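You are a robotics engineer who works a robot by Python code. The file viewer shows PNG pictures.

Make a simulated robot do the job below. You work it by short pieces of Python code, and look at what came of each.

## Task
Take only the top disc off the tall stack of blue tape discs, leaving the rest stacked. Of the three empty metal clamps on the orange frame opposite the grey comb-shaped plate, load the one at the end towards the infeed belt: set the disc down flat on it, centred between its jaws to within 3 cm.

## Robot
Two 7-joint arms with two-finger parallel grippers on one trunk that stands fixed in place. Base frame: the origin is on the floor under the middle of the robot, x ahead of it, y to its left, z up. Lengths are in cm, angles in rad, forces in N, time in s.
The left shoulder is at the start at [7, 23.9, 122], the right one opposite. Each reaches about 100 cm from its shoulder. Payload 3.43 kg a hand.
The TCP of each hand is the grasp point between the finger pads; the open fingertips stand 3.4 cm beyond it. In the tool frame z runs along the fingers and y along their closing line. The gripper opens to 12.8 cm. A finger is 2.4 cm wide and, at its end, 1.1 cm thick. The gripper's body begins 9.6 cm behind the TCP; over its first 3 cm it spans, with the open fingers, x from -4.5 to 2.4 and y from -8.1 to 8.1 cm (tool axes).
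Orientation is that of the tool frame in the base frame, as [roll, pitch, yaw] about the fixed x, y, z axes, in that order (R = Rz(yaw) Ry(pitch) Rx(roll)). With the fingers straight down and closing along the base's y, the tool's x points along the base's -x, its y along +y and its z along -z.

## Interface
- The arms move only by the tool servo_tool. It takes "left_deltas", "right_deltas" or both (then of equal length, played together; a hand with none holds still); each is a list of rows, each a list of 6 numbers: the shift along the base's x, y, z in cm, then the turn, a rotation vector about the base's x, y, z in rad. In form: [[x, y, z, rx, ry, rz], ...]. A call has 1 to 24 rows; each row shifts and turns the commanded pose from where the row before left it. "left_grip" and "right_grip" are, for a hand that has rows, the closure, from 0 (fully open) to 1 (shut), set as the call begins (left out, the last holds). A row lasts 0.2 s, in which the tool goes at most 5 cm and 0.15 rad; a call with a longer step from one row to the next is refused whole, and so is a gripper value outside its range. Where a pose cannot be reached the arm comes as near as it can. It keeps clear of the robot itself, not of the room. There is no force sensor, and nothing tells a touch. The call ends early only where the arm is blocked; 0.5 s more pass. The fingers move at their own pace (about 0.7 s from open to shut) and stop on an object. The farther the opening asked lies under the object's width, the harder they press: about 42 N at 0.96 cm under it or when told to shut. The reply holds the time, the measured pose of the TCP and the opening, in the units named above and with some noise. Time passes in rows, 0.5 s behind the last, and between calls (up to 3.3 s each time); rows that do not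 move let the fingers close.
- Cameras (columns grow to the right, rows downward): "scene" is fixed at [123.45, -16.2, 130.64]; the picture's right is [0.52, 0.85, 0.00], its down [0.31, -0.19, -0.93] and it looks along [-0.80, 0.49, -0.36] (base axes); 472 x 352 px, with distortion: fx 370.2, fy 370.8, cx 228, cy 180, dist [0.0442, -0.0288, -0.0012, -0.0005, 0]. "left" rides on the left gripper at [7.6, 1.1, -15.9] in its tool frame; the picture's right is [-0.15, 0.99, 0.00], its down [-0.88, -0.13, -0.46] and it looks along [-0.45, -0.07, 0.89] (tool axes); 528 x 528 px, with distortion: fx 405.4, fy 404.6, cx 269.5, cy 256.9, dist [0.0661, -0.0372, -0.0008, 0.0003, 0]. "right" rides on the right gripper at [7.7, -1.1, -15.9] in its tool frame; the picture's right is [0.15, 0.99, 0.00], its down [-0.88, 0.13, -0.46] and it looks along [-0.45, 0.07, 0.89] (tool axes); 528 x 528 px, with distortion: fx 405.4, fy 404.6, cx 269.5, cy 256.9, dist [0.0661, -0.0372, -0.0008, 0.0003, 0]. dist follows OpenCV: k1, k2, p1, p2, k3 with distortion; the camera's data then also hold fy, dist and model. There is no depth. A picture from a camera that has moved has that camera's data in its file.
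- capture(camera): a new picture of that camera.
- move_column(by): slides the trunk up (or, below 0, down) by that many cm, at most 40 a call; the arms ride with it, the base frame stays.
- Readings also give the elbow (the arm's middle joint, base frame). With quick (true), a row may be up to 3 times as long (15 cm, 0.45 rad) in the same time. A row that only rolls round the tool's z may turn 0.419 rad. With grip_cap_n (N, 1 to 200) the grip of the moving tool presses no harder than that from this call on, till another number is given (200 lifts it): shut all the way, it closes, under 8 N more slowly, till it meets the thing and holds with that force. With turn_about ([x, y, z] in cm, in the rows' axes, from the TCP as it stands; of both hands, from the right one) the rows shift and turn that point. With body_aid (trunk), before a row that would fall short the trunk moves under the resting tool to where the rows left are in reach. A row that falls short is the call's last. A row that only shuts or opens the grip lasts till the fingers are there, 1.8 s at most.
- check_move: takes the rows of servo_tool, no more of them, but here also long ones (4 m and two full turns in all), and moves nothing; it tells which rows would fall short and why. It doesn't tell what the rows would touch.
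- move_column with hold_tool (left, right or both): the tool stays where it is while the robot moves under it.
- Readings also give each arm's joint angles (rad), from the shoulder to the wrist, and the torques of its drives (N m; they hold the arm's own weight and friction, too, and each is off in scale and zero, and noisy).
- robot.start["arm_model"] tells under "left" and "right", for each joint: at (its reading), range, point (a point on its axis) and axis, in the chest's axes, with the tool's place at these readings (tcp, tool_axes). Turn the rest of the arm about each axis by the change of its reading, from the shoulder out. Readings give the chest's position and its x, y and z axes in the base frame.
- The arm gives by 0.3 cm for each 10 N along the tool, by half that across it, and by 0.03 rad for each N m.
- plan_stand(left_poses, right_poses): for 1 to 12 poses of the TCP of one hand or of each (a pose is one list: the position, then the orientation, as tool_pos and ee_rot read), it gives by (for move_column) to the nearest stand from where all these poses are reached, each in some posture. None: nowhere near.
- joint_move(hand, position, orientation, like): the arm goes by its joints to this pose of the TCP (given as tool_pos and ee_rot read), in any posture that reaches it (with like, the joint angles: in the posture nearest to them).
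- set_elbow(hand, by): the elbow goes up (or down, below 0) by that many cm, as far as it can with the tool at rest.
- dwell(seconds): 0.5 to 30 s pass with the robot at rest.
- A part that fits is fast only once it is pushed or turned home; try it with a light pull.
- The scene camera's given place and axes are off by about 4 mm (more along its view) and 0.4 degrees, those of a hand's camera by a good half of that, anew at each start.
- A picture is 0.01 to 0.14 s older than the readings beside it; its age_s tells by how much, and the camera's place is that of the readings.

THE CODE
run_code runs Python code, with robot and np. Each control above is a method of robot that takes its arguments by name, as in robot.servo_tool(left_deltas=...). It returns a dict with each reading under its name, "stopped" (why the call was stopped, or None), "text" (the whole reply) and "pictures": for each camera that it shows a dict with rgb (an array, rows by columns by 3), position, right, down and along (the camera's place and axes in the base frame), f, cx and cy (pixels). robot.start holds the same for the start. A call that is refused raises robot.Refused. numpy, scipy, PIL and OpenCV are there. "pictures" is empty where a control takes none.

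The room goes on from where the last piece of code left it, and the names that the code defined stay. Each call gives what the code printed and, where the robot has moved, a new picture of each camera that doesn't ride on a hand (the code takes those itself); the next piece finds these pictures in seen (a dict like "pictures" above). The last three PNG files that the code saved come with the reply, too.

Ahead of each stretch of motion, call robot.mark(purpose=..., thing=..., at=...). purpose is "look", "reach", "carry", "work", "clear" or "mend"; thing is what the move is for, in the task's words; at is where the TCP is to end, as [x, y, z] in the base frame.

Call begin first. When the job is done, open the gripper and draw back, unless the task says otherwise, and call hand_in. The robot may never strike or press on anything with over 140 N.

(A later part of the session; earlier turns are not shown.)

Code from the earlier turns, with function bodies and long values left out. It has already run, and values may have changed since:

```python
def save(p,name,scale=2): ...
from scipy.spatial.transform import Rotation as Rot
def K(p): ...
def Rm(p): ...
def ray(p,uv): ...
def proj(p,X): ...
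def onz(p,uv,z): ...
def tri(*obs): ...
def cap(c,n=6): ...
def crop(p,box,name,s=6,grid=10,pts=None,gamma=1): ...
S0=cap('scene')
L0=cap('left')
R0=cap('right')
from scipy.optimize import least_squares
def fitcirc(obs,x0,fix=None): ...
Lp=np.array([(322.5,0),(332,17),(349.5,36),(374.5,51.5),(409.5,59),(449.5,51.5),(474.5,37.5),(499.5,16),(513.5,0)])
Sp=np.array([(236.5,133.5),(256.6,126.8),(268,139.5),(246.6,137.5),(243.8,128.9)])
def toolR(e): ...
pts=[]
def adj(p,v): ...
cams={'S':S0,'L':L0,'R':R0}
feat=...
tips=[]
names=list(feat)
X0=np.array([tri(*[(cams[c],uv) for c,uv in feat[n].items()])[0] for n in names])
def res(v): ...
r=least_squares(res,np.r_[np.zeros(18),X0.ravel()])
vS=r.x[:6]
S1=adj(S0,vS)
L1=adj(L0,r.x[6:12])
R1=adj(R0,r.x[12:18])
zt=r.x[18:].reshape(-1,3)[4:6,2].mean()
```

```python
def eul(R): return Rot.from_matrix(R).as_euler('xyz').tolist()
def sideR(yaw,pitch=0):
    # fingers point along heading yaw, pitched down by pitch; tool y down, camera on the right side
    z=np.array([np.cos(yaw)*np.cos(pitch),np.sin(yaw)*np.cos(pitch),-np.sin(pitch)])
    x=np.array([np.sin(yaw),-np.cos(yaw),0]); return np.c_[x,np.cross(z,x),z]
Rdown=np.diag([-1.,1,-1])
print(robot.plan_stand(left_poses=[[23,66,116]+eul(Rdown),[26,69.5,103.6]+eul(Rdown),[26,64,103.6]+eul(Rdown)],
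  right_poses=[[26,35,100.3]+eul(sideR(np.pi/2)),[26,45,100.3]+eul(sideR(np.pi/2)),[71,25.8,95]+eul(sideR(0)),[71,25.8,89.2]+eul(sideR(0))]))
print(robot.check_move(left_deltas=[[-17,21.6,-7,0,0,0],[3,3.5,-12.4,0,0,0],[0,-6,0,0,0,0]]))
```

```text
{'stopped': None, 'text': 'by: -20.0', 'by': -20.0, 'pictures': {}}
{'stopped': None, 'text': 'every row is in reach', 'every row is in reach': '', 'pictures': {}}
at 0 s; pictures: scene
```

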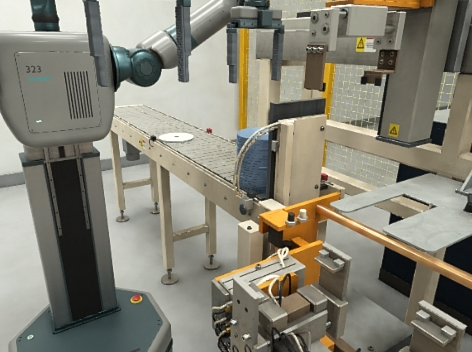

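```python
AM=robot.start['arm_model']
CH0=np.array(robot.start['chest position']);CA=np.array(robot.start['chest axes']).T
def fk(h,q,dz=0,full=False):
    m=AM[h];R=np.eye(3);t=np.zeros(3);pts=[]
    for i in range(7):
        p=np.array(m['point'][i]);a=np.array(m['axis'][i]);a=a/np.linalg.norm(a)
        pts.append(R@p+t)
        Ri=Rot.from_rotvec(a*(q[i]-m['at'][i])).as_matrix()
        t=R@(p-Ri@p)+t;R=R@Ri
    T=R@np.array(m['tcp'])+t;Rt=R@np.array(m['tool_axes']).T
    c=CH0+[0,0,dz]
    if full: return CA@T+c,CA@Rt,np.array([CA@p+c for p in pts])
    return CA@T+c,CA@Rt
def ik(h,T,R,q0,dz=0,w=0.01):
    rg=np.array(AM[h]['range'])
    def f(q):
        t,r=fk(h,q,dz);return np.r_[t-T,30*Rot.from_matrix(r@R.T).as_rotvec(),w*(q-q0)]
    s=least_squares(f,np.clip(q0,rg[:,0]+.03,rg[:,1]-.03),bounds=(rg[:,0]+.02,rg[:,1]-.02))
    return s.x,np.linalg.norm(s.fun[:6])
print(fk('right',robot.start['right_joint angles']))
rng=np.random.default_rng(0)
def sols(h,T,R,dz,n=14):
    rg=np.array(AM[h]['range']);out=[]
    for i in range(n):
        q,e=ik(h,np.array(T),R,rng.uniform(rg[:,0],rg[:,1]),dz)
        if e<.1: out.append((q.round(2),fk(h,q,dz,True)[2][3].round(0)))
    return out
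for dz in (0,-10,-20):
  for T,R in (([26,45,100.3],sideR(np.pi/2)),([71,25.8,89.2],sideR(0))):
    print(dz,T)
    for s in sols('right',T,R,dz,8):print('  ',*s)
for poses in ([[26,35,100.3]+eul(sideR(np.pi/2))],[[26,45,100.3]+eul(sideR(np.pi/2))],[[71,25.8,95]+eul(sideR(0))],[[71,25.8,89.2]+eul(sideR(0))],[[71.5,22.8,89.2]+eul(sideR(.35))]):
    print(poses[0][:3],robot.plan_stand(right_poses=poses)['text'])
```

```text
(array([ 61.04659319,   5.9425414 , 126.76346175]), array([[-1.00001911e+00,  2.15857032e-03,  4.44414352e-04],
       [ 2.13494209e-03,  1.00000547e+00,  9.88237418e-04],
       [-4.46694629e-04,  9.81763104e-04, -1.00002689e+00]]))
0 [26, 45, 100.3]
   [ 0.88 -0.26 -1.69  1.78 -0.26 -0.48 -0.43] [ 38. -10.  96.]
   [ 0.13 -0.38 -1.12  1.78 -2.5   0.73  1.02] [13. -5. 84.]
0 [71, 25.8, 89.2]
   [ 0.85 -0.38 -1.49  0.88  2.35  1.3  -2.98] [36. -5. 97.]
   [ 0.82 -0.38 -1.44  0.88 -0.83 -1.28  0.14] [36. -5. 96.]
   [ 0.97 -0.38 -1.72  0.88 -0.56 -1.38  0.27] [ 38.  -5. 100.]
   [ 0.85 -0.38 -1.49  0.88  2.35  1.3  -2.98] [36. -5. 97.]
-10 [26, 45, 100.3]
   [ 1.5  -0.38 -1.86  1.89 -0.39 -0.76  0.32] [ 45.  -5. 108.]
   [ 0.55 -0.38 -1.29  1.89  0.39 -0.76 -1.43] [28. -5. 79.]
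   [ 1.5  -0.38 -1.86  1.89 -0.39 -0.76  0.32] [ 45.  -5. 108.]
   [ 0.55 -0.38 -1.29  1.89 -2.75  0.76  1.72] [28. -5. 79.]
-10 [71, 25.8, 89.2]
   [ 1.28 -0.36 -1.9   1.14 -0.16 -1.57  0.31] [ 44.  -6. 100.]
   [ 0.77 -0.38 -1.15  1.14 -0.93 -1.25 -0.21] [35. -5. 85.]
   [ 0.77 -0.38 -1.15  1.14 -0.93 -1.25 -0.21] [35. -5. 85.]
   [ 0.77 -0.38 -1.15  1.14 -0.93 -1.25 -0.21] [35. -5. 85.]
-20 [26, 45, 100.3]
   [ 1.79 -0.38 -1.73  1.94 -0.22 -0.76  0.44] [ 45.  -5. 110.]
   [ 1.18 -0.38 -1.41  1.94  0.22 -0.77 -0.61] [43. -5. 88.]
   [ 1.79 -0.38 -1.73  1.94 -0.22 -0.76  0.44] [ 45.  -5. 110.]
   [ 1.18 -0.38 -1.41  1.94  0.22 -0.77 -0.61] [43. -5. 88.]
-20 [71, 25.8, 89.2]
   [ 0.92 -0.38 -1.14  1.28 -0.76 -1.37 -0.37] [38. -5. 79.]
   [ 0.91 -0.38 -1.14  1.28  2.38  1.37  2.77] [38. -5. 79.]
   [ 0.91 -0.38 -1.14  1.28  2.38  1.37  2.77] [38. -5. 79.]
   [ 1.61 -0.38 -2.    1.28  0.2  -1.61  0.42] [ 46.  -5. 102.]
   [ 1.28 -0.31 -1.59  1.28 -0.29 -1.6   0.01] [45. -8. 90.]
   [ 0.92 -0.38 -1.14  1.28 -0.76 -1.37 -0.37] [38. -5. 79.]
[26, 35, 100.3] by: 0.0
[26, 45, 100.3] by: 0.0
[71, 25.8, 95] by: -20.0
[71, 25.8, 89.2] by: -30.0
[71.5, 22.8, 89.2] by: -10.0
at 0 s; pictures: scene
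```

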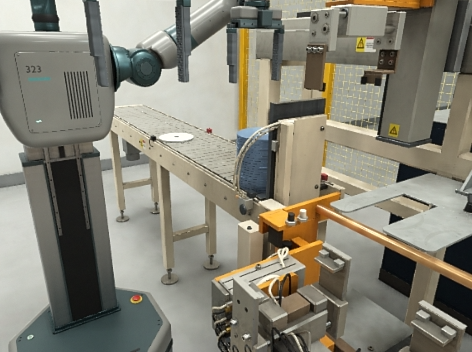

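```python
print('ring',tri((L1,(183,274)),(R1,(397,135))))
print('bolt',tri((L1,(155.5,277)),(R1,(358,133))))
print('plate corner back',tri((L1,(126.8,300.5)),(R1,(336.5,144.5)),(S1,(213.5,277.5))))
print('white cable top',tri((S1,(275,275)),(R1,(382,221))),tri((S1,(268.5,288)),(R1,(360,235))))
print('black cable top',tri((S1,(287.5,273)),(R1,(395,231))))
print('white loop',tri((S1,(284,247.5)),(R1,(470,166))))
print('orange disc top',tri((S1,(257,287)),(R1,(351,214)),(L1,(161.5,352))))
print('bracket',[onz(L1,uv,89.3).round(1) for uv in[(222.5,253),(232.5,299),(278,294),(272,245)]],[onz(S1,uv,89.3).round(1) for uv in[(258.5,214),(278,226.5)]])
for yaw in(0.15,0.2,0.25,0.3):
    T=np.array([80,25.8,89.2])-8.7*np.array([np.cos(yaw),np.sin(yaw),0])
    print(yaw,T.round(1),robot.plan_stand(right_poses=[T.tolist()+eul(sideR(yaw))])['text'])
```

```text
ring (array([63.32, 26.2 , 79.15]), [[-0.1, -0.2], [0.1, 0.2]])
bolt (array([64.1 , 20.77, 77.4 ]), [[-0.3, -0.3], [0.1, 0.4]])
plate corner back (array([65.2 , 16.93, 82.48]), [[-0.5, 0.2], [0.6, -0.1], [0.1, 0.3]])
white cable top (array([74.82, 25.59, 85.73]), [[-0.7, 0.4], [0.9, 0.6]]) (array([77.34, 22.5 , 85.66]), [[1.2, -0.6], [-1.5, -1.0]])
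black cable top (array([76.01, 27.83, 86.1 ]), [[-0.7, 0.4], [0.9, 0.7]])
white loop (array([65.42, 36.1 , 83.99]), [[0.1, -0.1], [-0.2, -0.1]])
orange disc top (array([74.79, 21.  , 84.66]), [[-1.5, 0.1], [0.6, 1.0], [1.0, -0.0]])
bracket [array([55.6, 35.6, 89.3]), array([63.2, 35.6, 89.3]), array([63.3, 42.2, 89.3]), array([55.4, 42.5, 89.3])] [array([56.4, 34.9, 89.3]), array([64.1, 34.9, 89.3])]
0.15 [71.4 24.5 89.2] by: -30.0
0.2 [71.5 24.1 89.2] by: -20.0
0.25 [71.6 23.6 89.2] by: -20.0
0.3 [71.7 23.2 89.2] by: -20.0
at 0 s; pictures: scene
```

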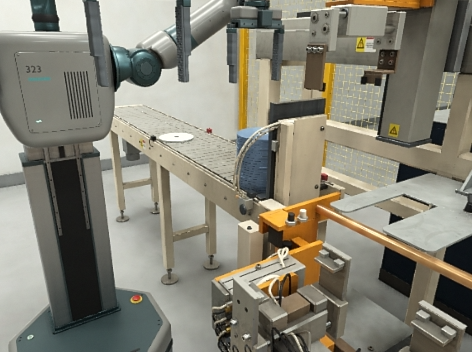

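```python
ST=dict(robot.start)
def upd(r):
    global ST
    ST.update({k:v for k,v in r.items() if k not in('pictures',)})
    print({k:r[k] for k in r if k in('stopped','time','left_tool_pos','left_ee_rot','left_opening','right_tool_pos','right_ee_rot','right_opening','chest position','left_elbow','right_elbow','right_joint angles')}); return r
def ease(n):
    t=np.linspace(0,1,n+1); s=0.5*(t*t*(3-2*t))+0.5*t if n>2 else t
    return np.diff(s)
def line(d,n,rv=(0,0,0)):
    return [list(np.r_[np.array(d,float)*e,np.array(rv,float)*e]) for e in ease(n)]
tgt=np.array([25,70.0,125])
rows=line(tgt-np.array(ST['left_tool_pos']),9)
print(robot.check_move(left_deltas=rows)['text'])
robot.mark(purpose='reach',thing='top disc of the blue stack',at=tgt.tolist())
upd(robot.servo_tool(left_deltas=rows,left_grip=1.0))
L2=cap('left');save(L2,'a.png')
```

```text
every row is in reach
{'stopped': None, 'time': 3.1, 'left_tool_pos': [24.95, 69.79, 125.03], 'left_ee_rot': [3.139, -0.002, -3.14], 'left_opening': 0.03, 'left_elbow': [-6.87, 59.62, 141.28], 'right_tool_pos': [61.59, 6.36, 126.54], 'right_ee_rot': [-3.139, -0.004, 3.138], 'right_opening': 12.8, 'right_joint angles': [1.908, 0.023, -1.297, 1.143, -1.361, 1.957, -1.932], 'right_elbow': [47.18, -21.62, 136.95], 'chest position': [0.25, 0.21, 122.02]}
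at 3 s; pictures: scene, a.png
```

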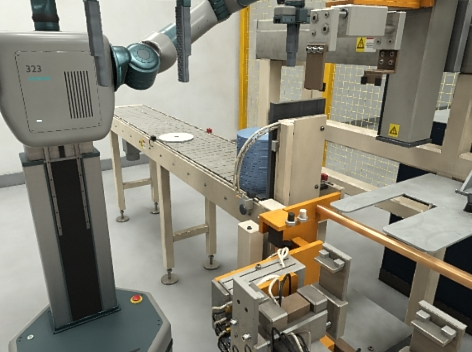

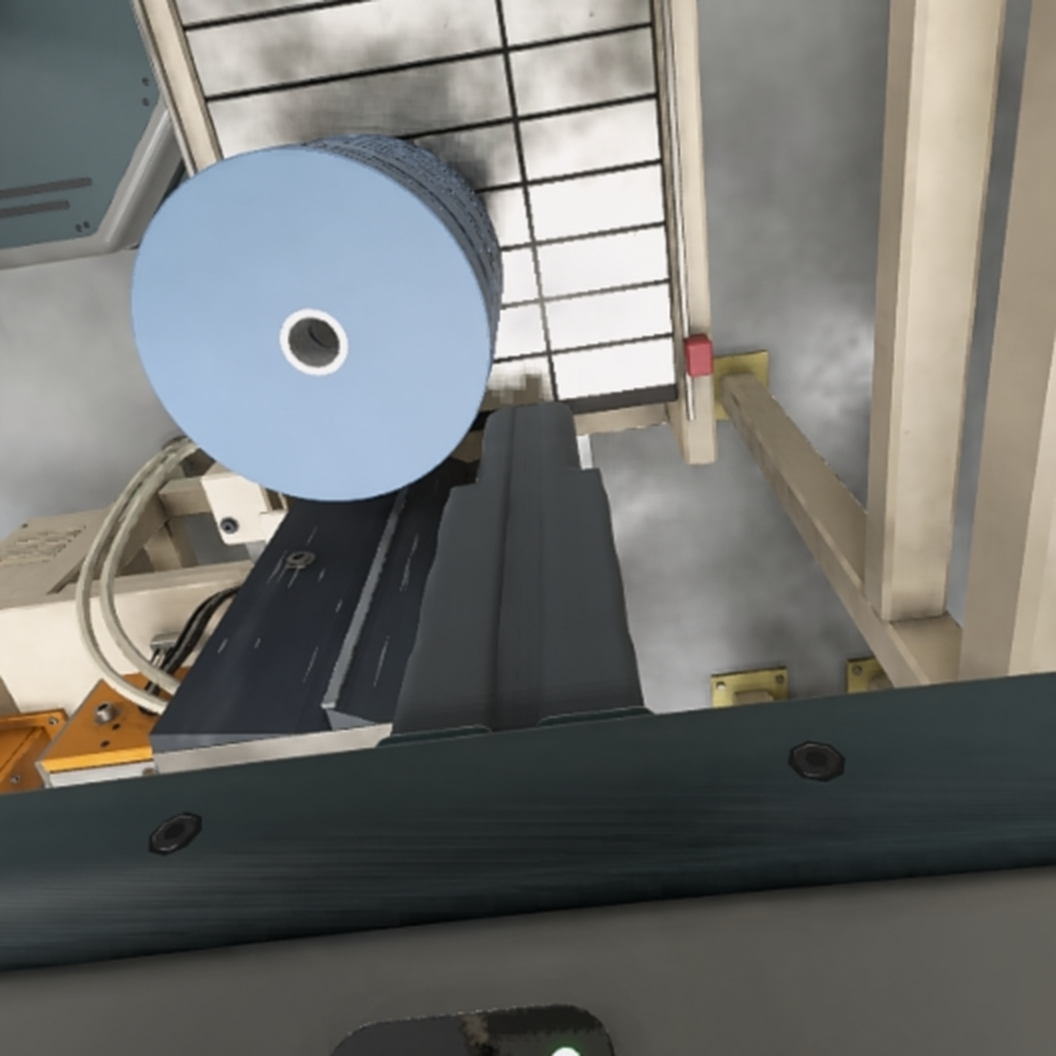

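```python
from scipy import ndimage as ndi
def adjtool(p,pref,v):
    # apply a correction found in pref's base frame to another pose of the same hand camera
    Rr=Rm(pref);Rp=Rm(p);M=Rp.T@Rr
    return adj(p,np.r_[M@v[:3],M@v[3:6]])
vL=r.x[6:12].copy();vR=r.x[12:18].copy()
L2c=adjtool(L2,L0,vL)
def rim(p,c,rad,angs,win=2.0):
    img=p['rgb'].astype(float);out=[]
    for a in angs:
        rs=np.linspace(rad-win,rad+win,81)
        uv=proj(p,np.c_[c[0]+rs*np.cos(a),c[1]+rs*np.sin(a),np.full(81,c[2])])
        if uv.min()<1 or uv.max()>526: continue
        col=np.stack([ndi.map_coordinates(img[...,k],[uv[:,1],uv[:,0]],order=1) for k in range(3)],1)
        ref=col[:8].mean(0);d=np.linalg.norm(col-ref,axis=1)
        i=np.argmax(d>22)
        if d[i]<=22: continue
        j=min(i+6,80);th=d[i:j+1].max()/2;i=np.argmax(d>th)
        f=(th-d[i-1])/(d[i]-d[i-1]);out.append(uv[i-1]+f*(uv[i]-uv[i-1]))
    return np.array(out)
def fitc(obs,x0):
    def res(v):
        o=[]
        for p,pts in obs:
            for uv in pts:
                X=onz(p,uv,v[2]);o.append(np.hypot(X[0]-v[0],X[1]-v[1])-v[3])
        return o
    s=least_squares(res,x0,loss='soft_l1',f_scale=.05);return s.x.round(2),np.std(s.fun).round(3)
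e2=rim(L2c,[25.9,58.3,100.7],8.85,np.linspace(0,2*np.pi,60,endpoint=False),1.2)
e0=rim(L1,[25.9,58.3,100.7],8.85,np.linspace(-1.3,1.3,40),1.2)
print(fitc([(L2c,e2),(L1,e0)],[26,58,100.7,8.9]),fitc([(L2,e2),(L0,e0)],[26,58,100.7,8.9]))
print(fitcirc([(L2c,e2[::6]),(S1,Sp)],[26,58,100.7,9]))
crop(L2,(50,50,300,270),'a.png',5,20,pts=e2)
crop(L2,(150,55,260,170),'b.png',10,10)
```

```text
(array([ 26.1 ,  58.25, 101.03,   8.7 ]), np.float64(0.035)) (array([ 26.36,  58.16, 101.02,   8.71]), np.float64(0.033))
(array([ 26.18,  58.15, 100.75,   8.76]), array([-0. ,  0.2, -0.1,  0.1,  0.3, -0.8,  0.7, -0.2,  0.1, -0.2,  0.2,
        0.2, -0. , -0.3, -0.5]))
at 3 s; pictures: a.png, b.png
```

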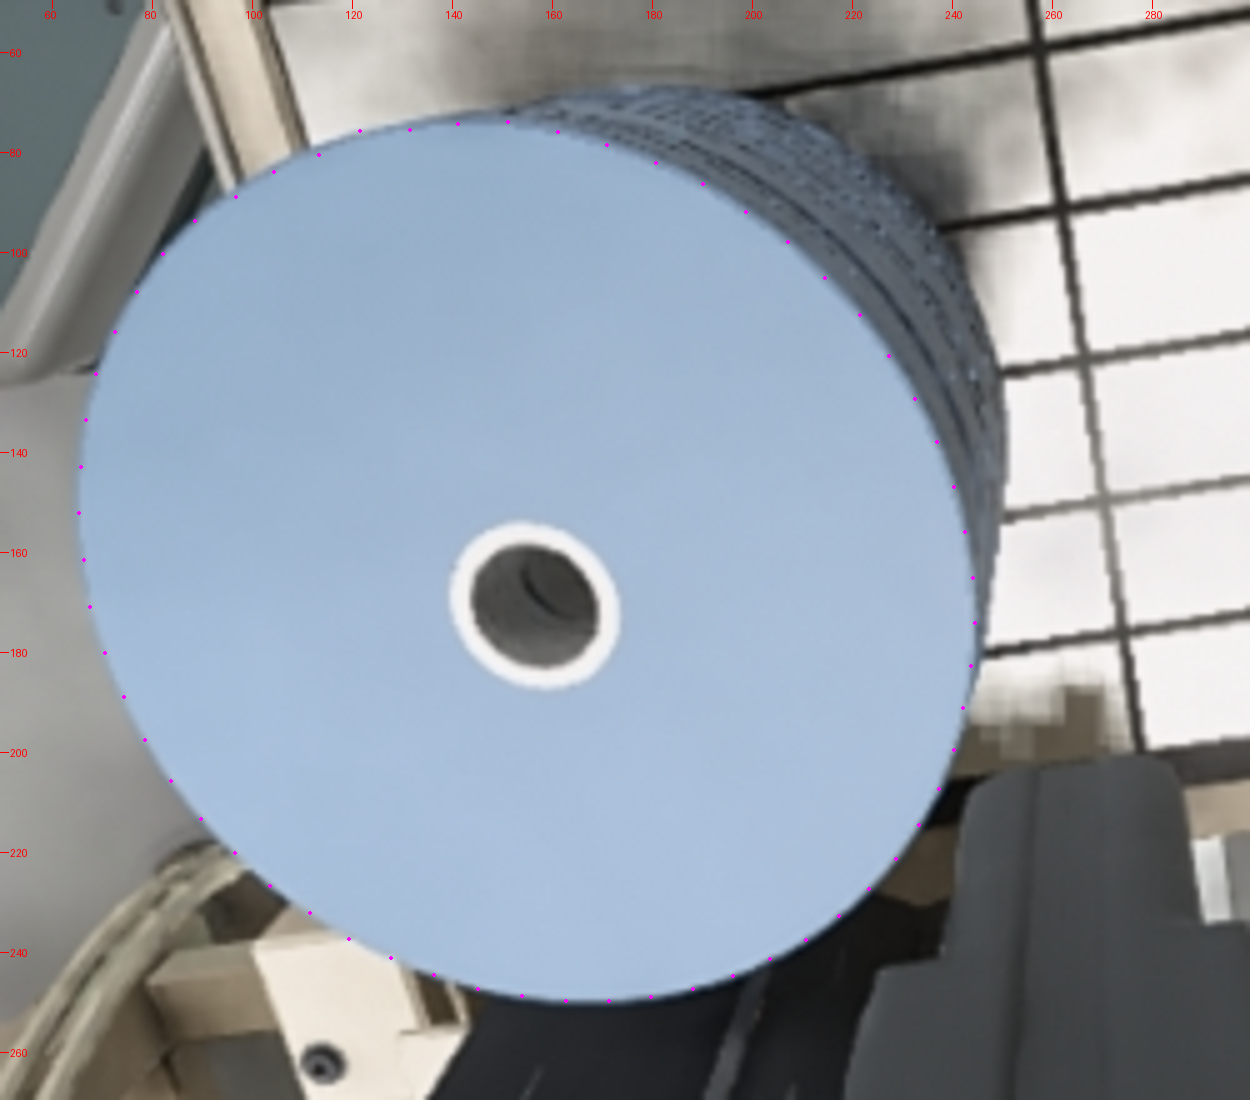

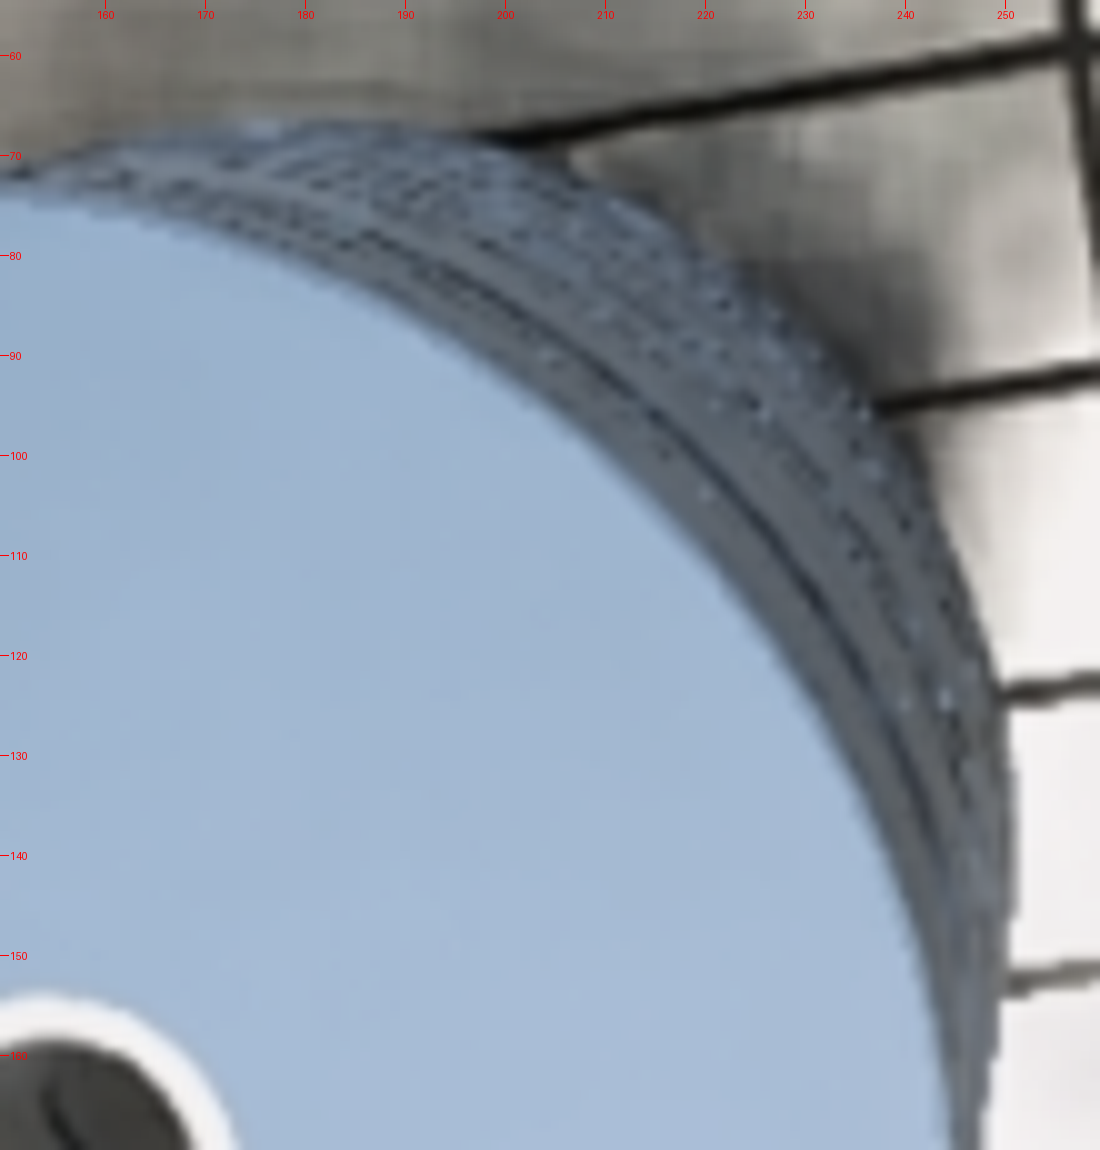

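```python
# hose: find depth along scene rays that lands on hose in left views
hl0=np.array([(275,75),(245,82),(228,105),(225,125),(235,150),(265,173),(300,186),(355,198)],float)
hl2=np.array([(95,220),(72,233),(52,262),(41,297),(47,328),(62,347),(80,355)],float)
def dpoly(q,poly):
    best=1e9
    for a,b in zip(poly[:-1],poly[1:]):
        t=np.clip((q-a)@(b-a)/((b-a)@(b-a)),0,1);best=min(best,np.linalg.norm(q-a-t*(b-a)))
    return best
for uv in[(234.5,180),(235.5,162),(241,148),(250,136),(262,127),(275,122)]:
    d=ray(S1,uv);ts=np.linspace(90,125,200);X=S1['position']+ts[:,None]*d
    e=[dpoly(a,hl0)+dpoly(b,hl2) for a,b in zip(proj(L1,X),proj(L2c,X))];i=np.argmin(e);print(X[i].round(1),round(e[i],1))
q0=np.array(ST['right_joint angles'])
for like in ([1.7,-0.2,-1.6,2.1,-0.2,-0.8,0.3],[1.4,-0.2,-1.5,2.1,0,-0.8,0.]):
  q1,e=ik('right',np.array([26.1,35,100.5]),sideR(np.pi/2),np.array(like),-20);print(q1.round(2),e)
  for s in np.linspace(0,1,9):
    T,R,pp=fk('right',q0+s*(q1-q0),-20,True);print('  ',T.round(0),R[:,2].round(2),'cam',(T+R@[7.7,-1.1,-15.9]).round(0),'el',pp[3].round(0))
```

```text
[36.8 40.3 90.9] 3.5
[36.2 41.  96.3] 2.1
[34.4 44.1 99.6] 0.8
[ 40.4  43.  104.7] 2.5
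[ 41.8  46.  107.2] 0.6
[ 42.9  49.7 108.4] 21.9
[ 1.71 -0.18 -1.7   2.23 -0.17 -0.85  0.27] 7.74171512612872e-07
   [ 61.   6. 107.] [-0. -0. -1.] cam [ 53.   5. 123.] el [ 47. -22. 117.]
   [ 56.  16. 104.] [-0.05  0.27 -0.96] cam [ 49.  12. 119.] el [ 48. -21. 116.]
   [ 49.  25. 102.] [-0.19  0.5  -0.84] cam [ 44.  17. 118.] el [ 48. -20. 115.]
   [ 41.  31. 103.] [-0.35  0.67 -0.65] cam [ 40.  21. 117.] el [ 48. -19. 113.]
   [ 34.  35. 104.] [-0.45  0.79 -0.42] cam [ 37.  24. 117.] el [ 48. -17. 112.]
   [ 29.  37. 105.] [-0.47  0.86 -0.2 ] cam [ 36.  25. 116.] el [ 48. -16. 111.]
   [ 26.  37. 106.] [-0.38  0.93 -0.03] cam [ 36.  24. 113.] el [ 48. -15. 110.]
   [ 25.  37. 104.] [-0.21  0.98  0.04] cam [ 35.  23. 108.] el [ 48. -14. 108.]
   [ 26.  35. 101.] [ 0.  1. -0.] cam [ 34.  19. 102.] el [ 48. -13. 107.]
[ 1.49 -0.16 -1.57  2.23  0.   -0.83 -0.08] 7.056505830602002e-07
   [ 61.   6. 107.] [-0. -0. -1.] cam [ 53.   5. 123.] el [ 47. -22. 117.]
   [ 56.  16. 103.] [-0.1   0.29 -0.95] cam [ 50.  11. 119.] el [ 48. -21. 115.]
   [ 48.  25. 102.] [-0.28  0.53 -0.8 ] cam [ 45.  16. 117.] el [ 48. -20. 112.]
   [ 39.  31. 103.] [-0.45  0.69 -0.57] cam [ 41.  20. 117.] el [ 49. -19. 110.]
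   [ 33.  34. 105.] [-0.54  0.79 -0.3 ] cam [ 38.  22. 117.] el [ 49. -18. 108.]
   [ 29.  36. 107.] [-0.51  0.86 -0.05] cam [ 37.  23. 116.] el [ 49. -17. 106.]
   [ 27.  37. 108.] [-0.38  0.92  0.1 ] cam [ 36.  23. 113.] el [ 49. -16. 103.]
   [ 26.  37. 105.] [-0.19  0.97  0.12] cam [ 36.  22. 108.] el [ 49. -15. 101.]
   [ 26.  35. 100.] [ 0.  1. -0.] cam [ 34.  19. 102.] el [ 49. -14.  99.]
at 3 s; pictures: none, as the robot has not moved
```

```python
robot.mark(purpose='reach',thing='top disc of the blue stack',at=[25,69.8,105])
upd(robot.move_column(by=-20))
q1,e=ik('right',np.array([26.1,32,101.5]),sideR(np.pi/2),np.array([1.7,-0.2,-1.6,2.1,-0.2,-0.8,0.3]),-20);print(q1,e)
robot.mark(purpose='reach',thing='top disc of the blue stack',at=[26.1,32,101.5])
upd(robot.joint_move(hand='right',position=[26.1,32,101.5],orientation=eul(sideR(np.pi/2)),like=q1.tolist()))
L3=cap('left');R3=cap('right');save(L3,'a.png');save(R3,'b.png')
```

```text
{'stopped': None, 'time': 6.2, 'left_tool_pos': [24.75, 69.59, 105.14], 'left_ee_rot': [3.139, 0.0, -3.14], 'left_opening': 0.03, 'left_elbow': [-6.86, 59.54, 121.43], 'right_tool_pos': [61.6, 6.37, 106.76], 'right_ee_rot': [-3.139, -0.004, 3.138], 'right_opening': 12.8, 'right_joint angles': [1.911, 0.021, -1.3, 1.14, -1.36, 1.955, -1.934], 'right_elbow': [47.25, -21.69, 117.07], 'chest position': [0.25, 0.25, 101.94]}
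[ 1.72968443 -0.11603909 -1.68633333  2.31531013 -0.15056332 -0.86671869
  0.27035784] 1.1447639567569209e-06
{'stopped': None, 'time': 12.1, 'left_tool_pos': [24.77, 69.62, 105.19], 'left_ee_rot': [3.139, 0.0, -3.14], 'left_opening': 0.03, 'left_elbow': [-7.06, 59.69, 121.31], 'right_tool_pos': [26.05, 31.96, 101.45], 'right_ee_rot': [-1.573, 0.002, -0.004], 'right_opening': 12.8, 'right_joint angles': [1.695, -0.106, -1.649, 2.33, -0.103, -0.873, 0.199], 'right_elbow': [49.19, -15.95, 106.57], 'chest position': [0.28, 0.27, 101.71]}
at 12 s; pictures: scene, a.png, b.png
```

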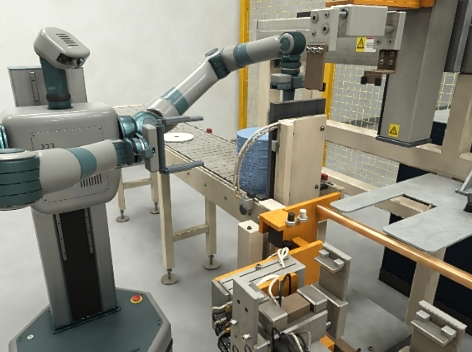

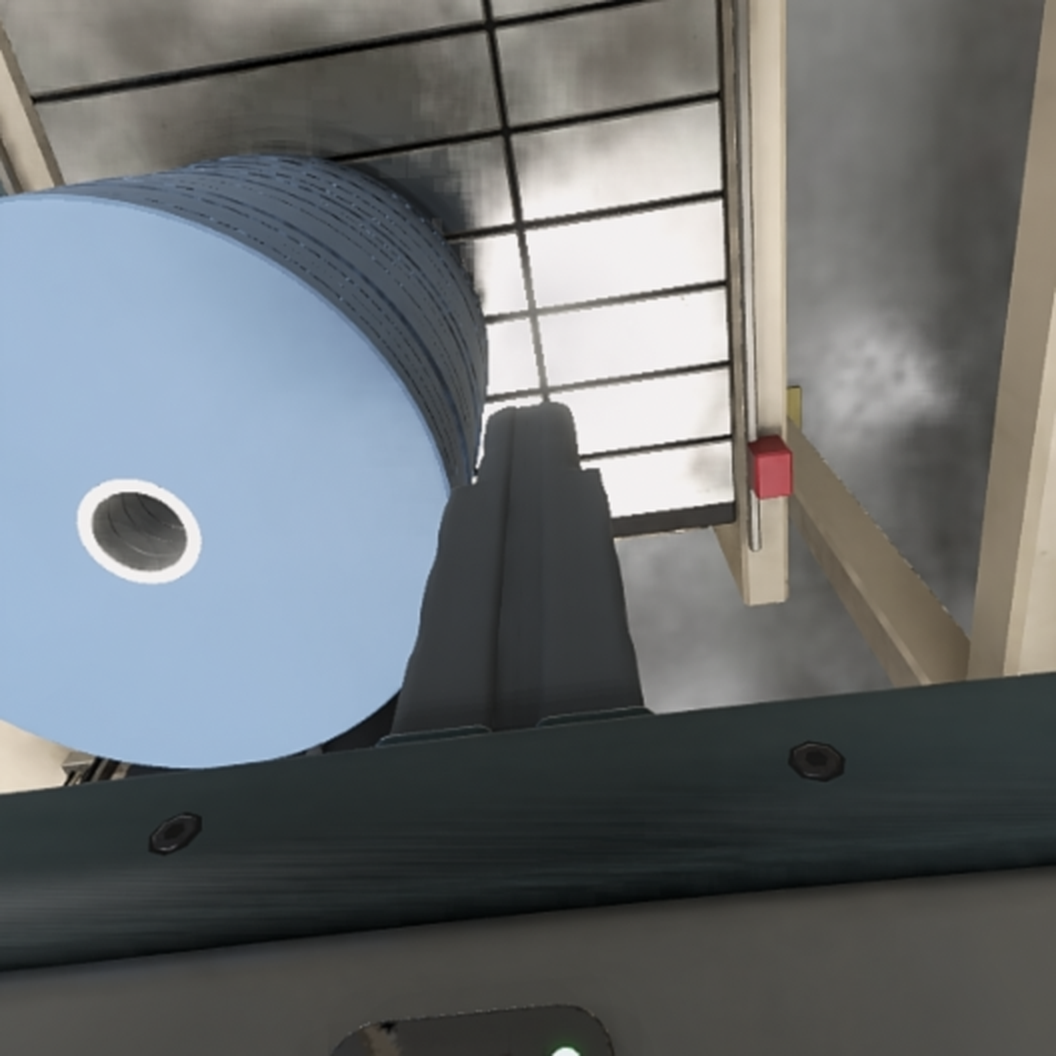

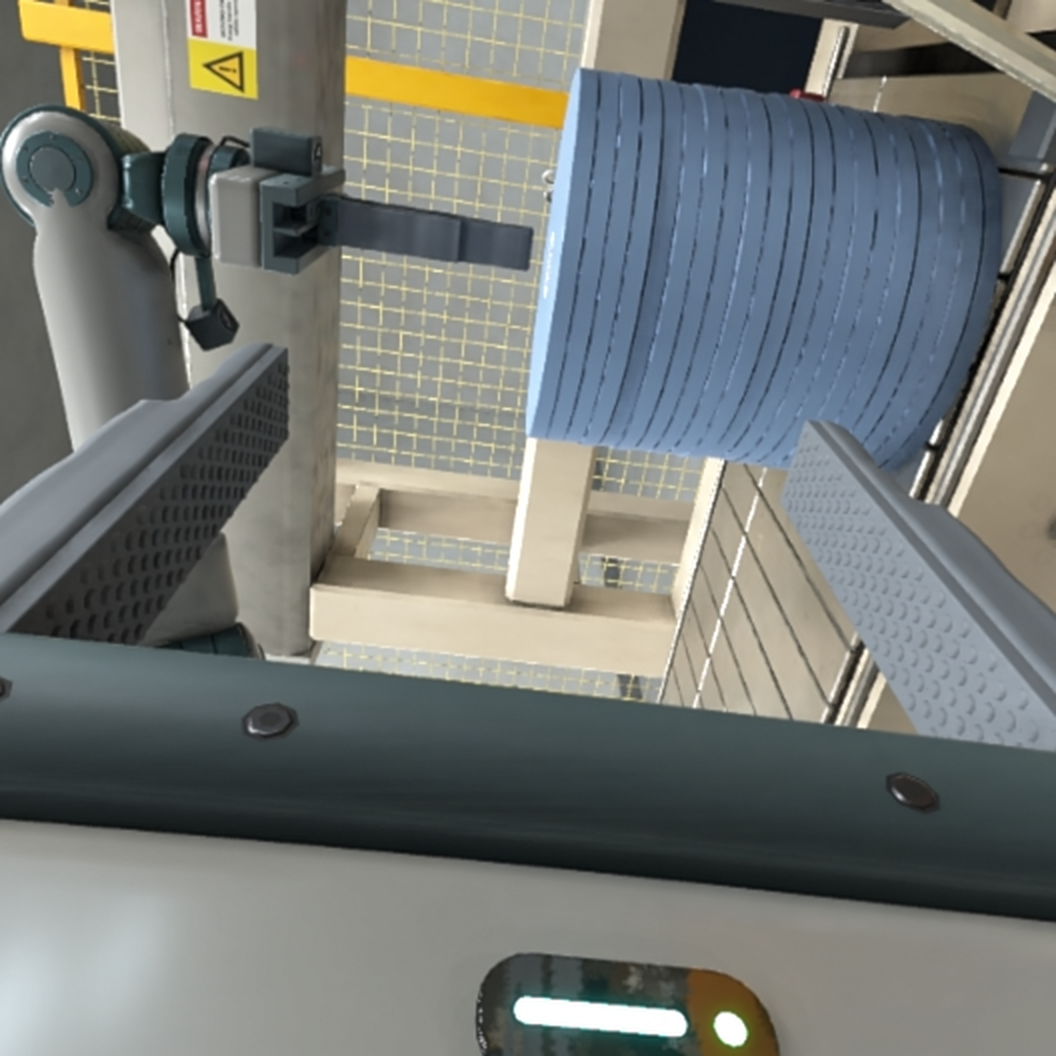

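```python
L3c=adjtool(L3,L0,vL);R3c=adjtool(R3,R0,vR)
e3=rim(L3c,[26.1,58.2,100.9],8.75,np.linspace(-0.9,3.3,50),0.6)
print(len(e3),fitc([(L2c,e2),(L1,e0),(L3c,e3)],[26,58,100.7,8.9]),fitc([(L2c,e2),(L3c,e3)],[26,58,100.7,8.9]),fitc([(L2,e2),(L3,e3),(L0,e0)],[26,58,100.7,8.9]))
def oncyl(p,uv,c,R,far=False):
    d=ray(p,uv);o=p['position'];a=d[:2]@d[:2];b=2*d[:2]@(o[:2]-c);cc=(o[:2]-c)@(o[:2]-c)-R*R
    s=np.sqrt(b*b-4*a*cc);t=(-b+(s if far else -s))/(2*a);return o+t*d
T=np.array(ST['left_tool_pos']);print(T)
pts=[T+[sx,-1.1,-3.4] for sx in(-1.2,1.2)]
crop(R3,(215,25,345,230),'a.png',6,10,pts=proj(R3c,pts))
crop(R3,(240,100,320,150),'b.png',16,5,pts=proj(R3c,pts))
for p in (R3,R3c):
  c=np.array([26.1,58.2]);a=np.radians(-80)
  zs=np.linspace(103,92,221);uv=proj(p,np.c_[np.full(221,c[0]+8.75*np.cos(a)),np.full(221,c[1]+8.75*np.sin(a)),zs])
  prof=np.zeros(221)
  for a in np.radians(np.linspace(-105,-55,30)):
    uv=proj(p,np.c_[np.full(221,c[0]+8.75*np.cos(a)),np.full(221,c[1]+8.75*np.sin(a)),zs])
    prof+=ndi.map_coordinates(p['rgb'][...,2].astype(float),[uv[:,1],uv[:,0]],order=1)/30
  print([(round(z,2),int(v)) for z,v in zip(zs[::2].tolist(),prof[::2])][:70])
```

```text
45 (array([ 26.11,  58.24, 100.96,   8.7 ]), np.float64(0.195)) (array([ 26.16,  58.19, 100.84,   8.74]), np.float64(0.218)) (array([ 26.35,  58.14, 100.89,   8.73]), np.float64(0.199))
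[ 24.77  69.62 105.19]
[(103.0, 145), (102.9, 143), (102.8, 141), (102.7, 148), (102.6, 141), (102.5, 141), (102.4, 142), (102.3, 140), (102.2, 143), (102.1, 155), (102.0, 157), (101.9, 158), (101.8, 159), (101.7, 160), (101.6, 204), (101.5, 242), (101.4, 251), (101.3, 251), (101.2, 251), (101.1, 253), (101.0, 240), (100.9, 176), (100.8, 152), (100.7, 153), (100.6, 153), (100.5, 153), (100.4, 152), (100.3, 150), (100.2, 120), (100.1, 124), (100.0, 149), (99.9, 152), (99.8, 152), (99.7, 152), (99.6, 152), (99.5, 152), (99.4, 147), (99.3, 117), (99.2, 131), (99.1, 150), (99.0, 152), (98.9, 152), (98.8, 152), (98.7, 151), (98.6, 151), (98.5, 144), (98.4, 120), (98.3, 136), (98.2, 150), (98.1, 151), (98.0, 151), (97.9, 151), (97.8, 151), (97.7, 151), (97.6, 141), (97.5, 95), (97.4, 102), (97.3, 122), (97.2, 126), (97.1, 129), (97.0, 131), (96.9, 133), (96.8, 131), (96.7, 123), (96.6, 148), (96.5, 159), (96.4, 150), (96.3, 150), (96.2, 150), (96.1, 150)]
[(103.0, 145), (102.9, 145), (102.8, 144), (102.7, 142), (102.6, 146), (102.5, 144), (102.4, 140), (102.3, 142), (102.2, 141), (102.1, 140), (102.0, 149), (101.9, 157), (101.8, 157), (101.7, 162), (101.6, 155), (101.5, 180), (101.4, 230), (101.3, 249), (101.2, 251), (101.1, 250), (101.0, 252), (100.9, 250), (100.8, 203), (100.7, 155), (100.6, 152), (100.5, 152), (100.4, 152), (100.3, 152), (100.2, 152), (100.1, 136), (100.0, 114), (99.9, 142), (99.8, 151), (99.7, 152), (99.6, 152), (99.5, 152), (99.4, 152), (99.3, 151), (99.2, 130), (99.1, 119), (99.0, 146), (98.9, 151), (98.8, 151), (98.7, 151), (98.6, 151), (98.5, 151), (98.4, 149), (98.3, 126), (98.2, 124), (98.1, 147), (98.0, 150), (97.9, 150), (97.8, 150), (97.7, 150), (97.6, 150), (97.5, 148), (97.4, 114), (97.3, 90), (97.2, 118), (97.1, 124), (97.0, 128), (96.9, 131),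 (96.8, 133), (96.7, 132), (96.6, 126), (96.5, 134), (96.4, 162), (96.3, 152), (96.2, 149), (96.1, 149)]
at 12 s; pictures: a.png, b.png
```

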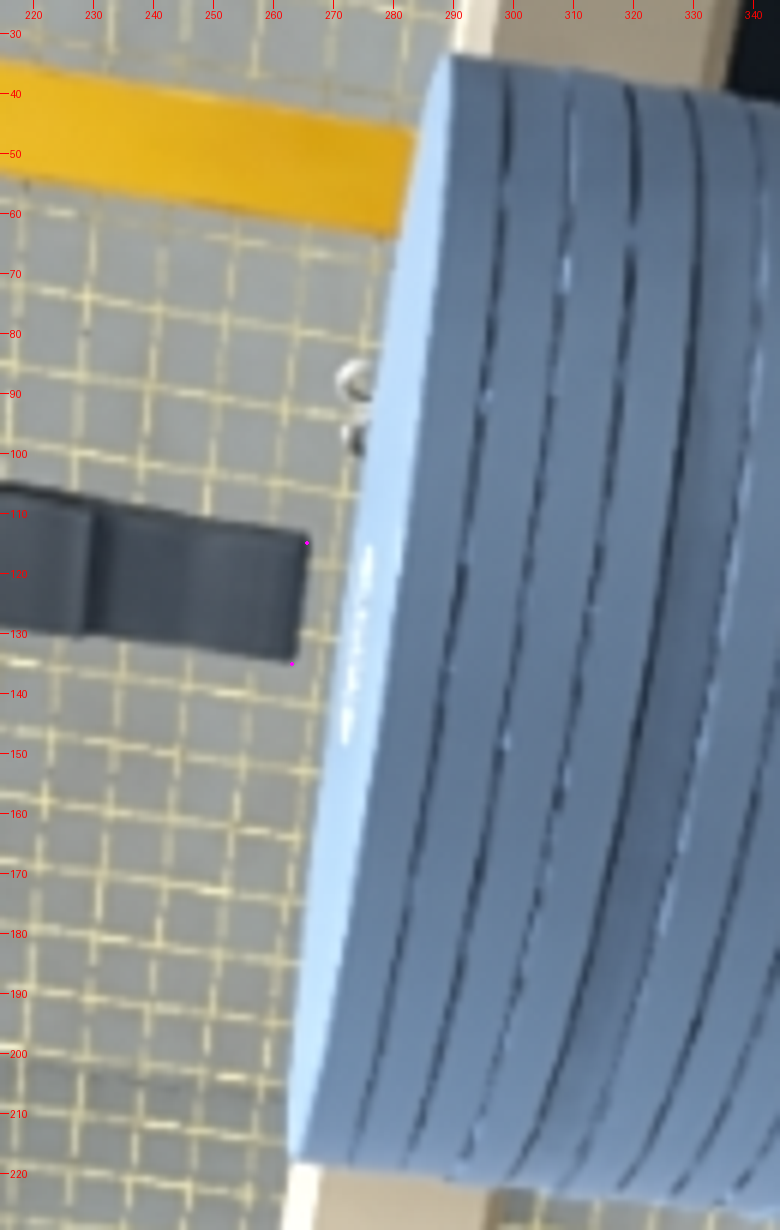

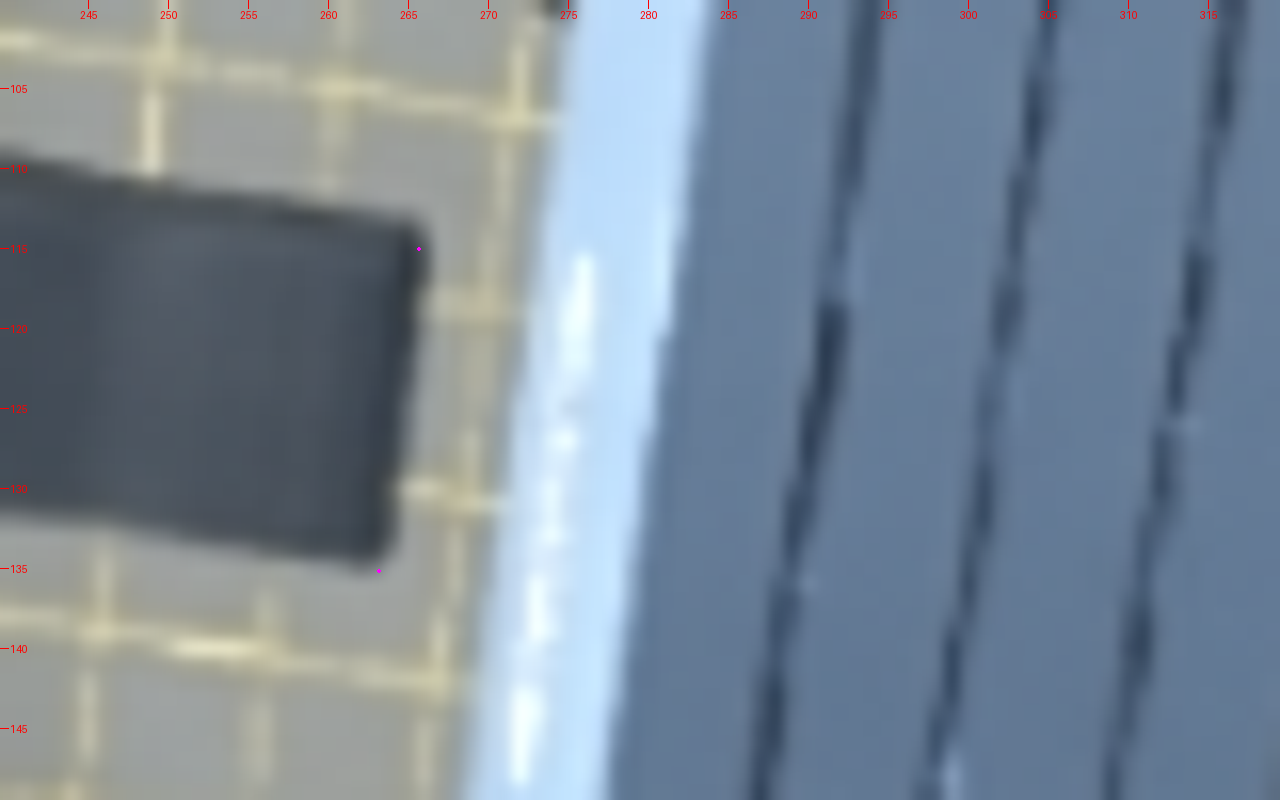

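```python
tgt=np.array([26.15,68.75,103.72]);cur=np.array([24.77,69.62,105.19])
robot.mark(purpose='reach',thing='top disc of the blue stack',at=tgt.tolist())
upd(robot.servo_tool(left_deltas=line(tgt-cur,3)))
L4=cap('left');R4=cap('right');S4=cap('scene')
R4c=adjtool(R4,R0,vR);L4c=adjtool(L4,L0,vL)
T=np.array(ST['left_tool_pos'])
crop(R4,(240,85,320,145),'b.png',16,5,pts=proj(R4c,[T+[sx,-1.1,-3.4] for sx in(-1.2,1.2)]))
crop(L4,(160,120,320,300),'a.png',6,10)
crop(S4,(100,80,290,220),'c.png',6,10)
```

```text
{'stopped': None, 'time': 13.2, 'left_tool_pos': [26.22, 68.81, 103.59], 'left_ee_rot': [3.138, -0.002, -3.14], 'left_opening': 0.03, 'left_elbow': [-6.24, 60.12, 120.76], 'right_tool_pos': [26.18, 31.97, 101.46], 'right_ee_rot': [-1.574, 0.002, -0.003], 'right_opening': 12.8, 'right_joint angles': [1.695, -0.11, -1.649, 2.328, -0.103, -0.873, 0.199], 'right_elbow': [49.01, -16.36, 106.62], 'chest position': [0.29, 0.28, 101.71]}
at 13 s; pictures: scene, b.png, a.png, c.png
```

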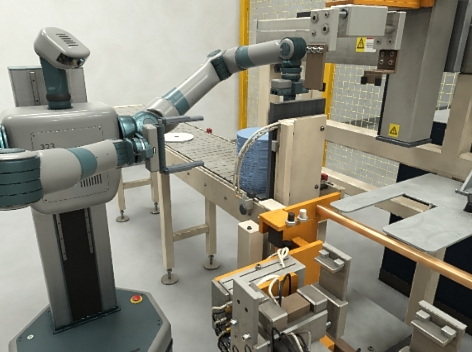

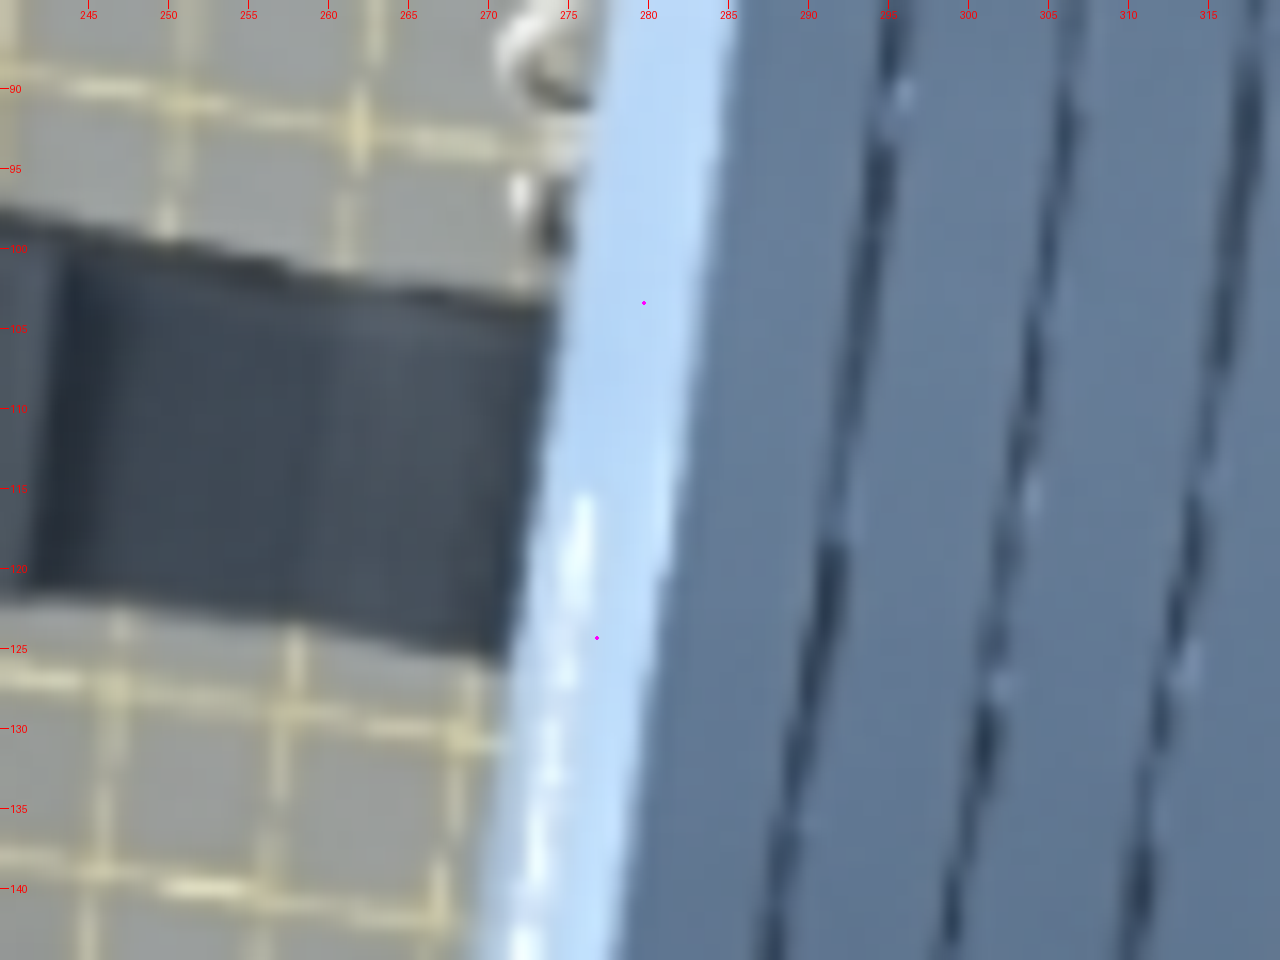

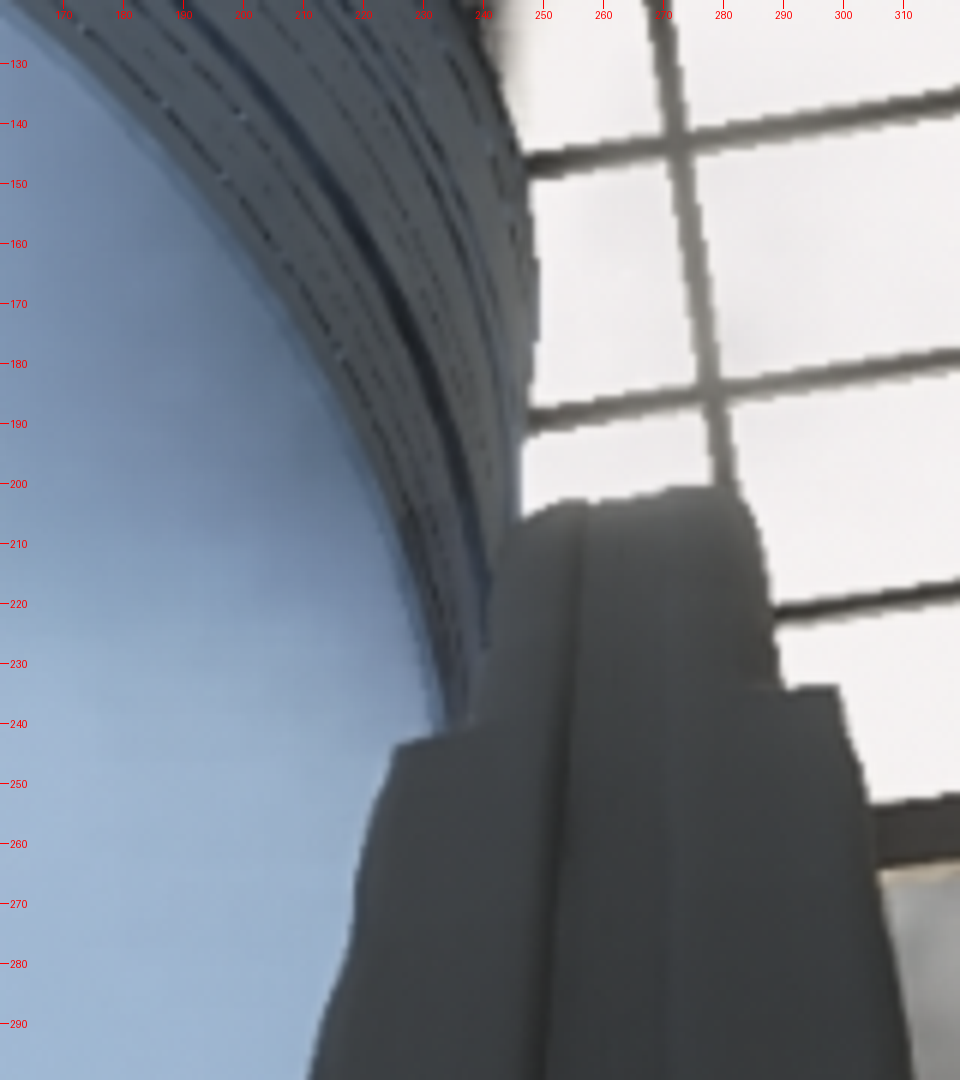

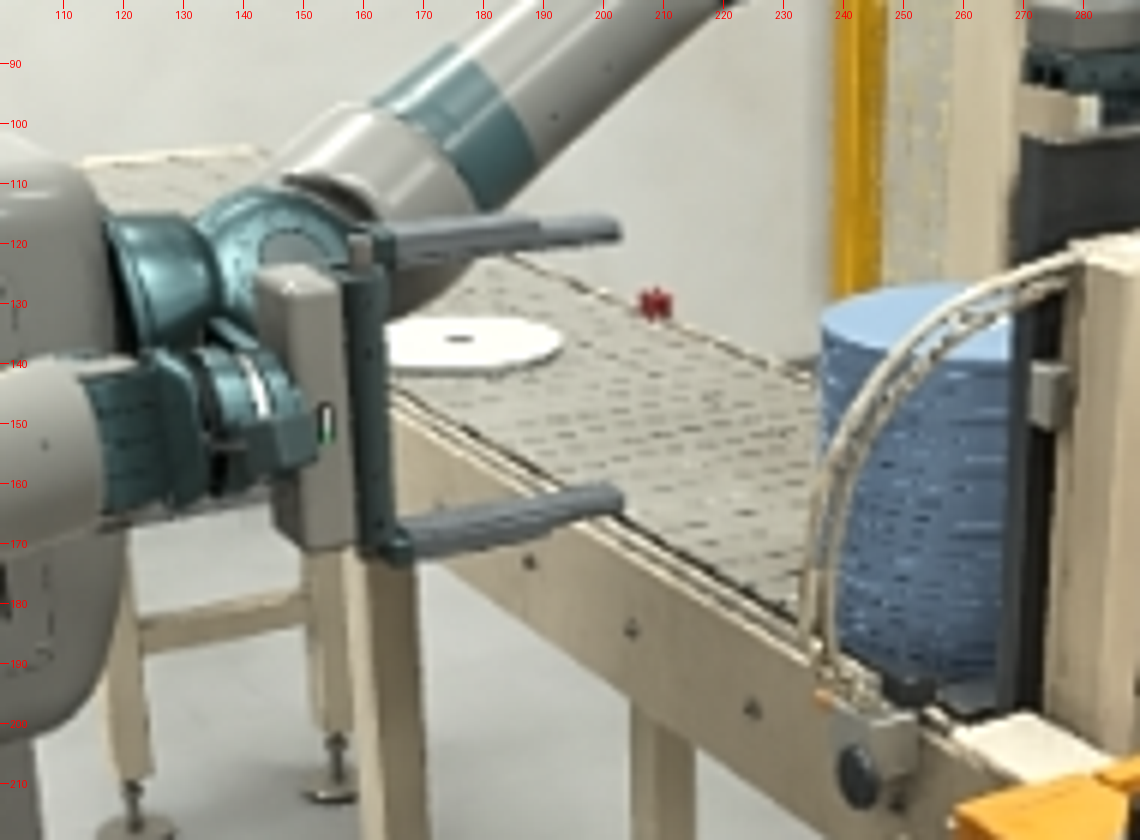

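```python
lrows=line([0,-5.8,0.02],11)
rrows=line(np.array([26.15,39,100.45])-[26.12,31.96,101.45],11)
print(robot.check_move(left_deltas=lrows,right_deltas=rrows)['text'])
robot.mark(purpose='work',thing='top disc of the blue stack',at=[26.15,63.0,103.7])
upd(robot.servo_tool(left_deltas=lrows,right_deltas=rrows,right_grip=0.72))
L5=cap('left');R5=cap('right');S5=cap('scene')
save(L5,'a.png');save(R5,'b.png')
```

```text
every row is in reach
{'stopped': None, 'time': 16.0, 'left_tool_pos': [26.21, 63.0, 103.63], 'left_ee_rot': [3.138, -0.002, -3.14], 'left_opening': 0.03, 'left_elbow': [-7.1, 59.34, 121.92], 'right_tool_pos': [26.14, 39.04, 100.48], 'right_ee_rot': [-1.569, 0.001, -0.001], 'right_opening': 3.57, 'right_joint angles': [1.669, -0.246, -1.66, 2.136, -0.126, -0.819, 0.204], 'right_elbow': [47.52, -10.32, 105.69], 'chest position': [0.25, 0.31, 101.79]}
at 16 s; pictures: scene, a.png, b.png
```

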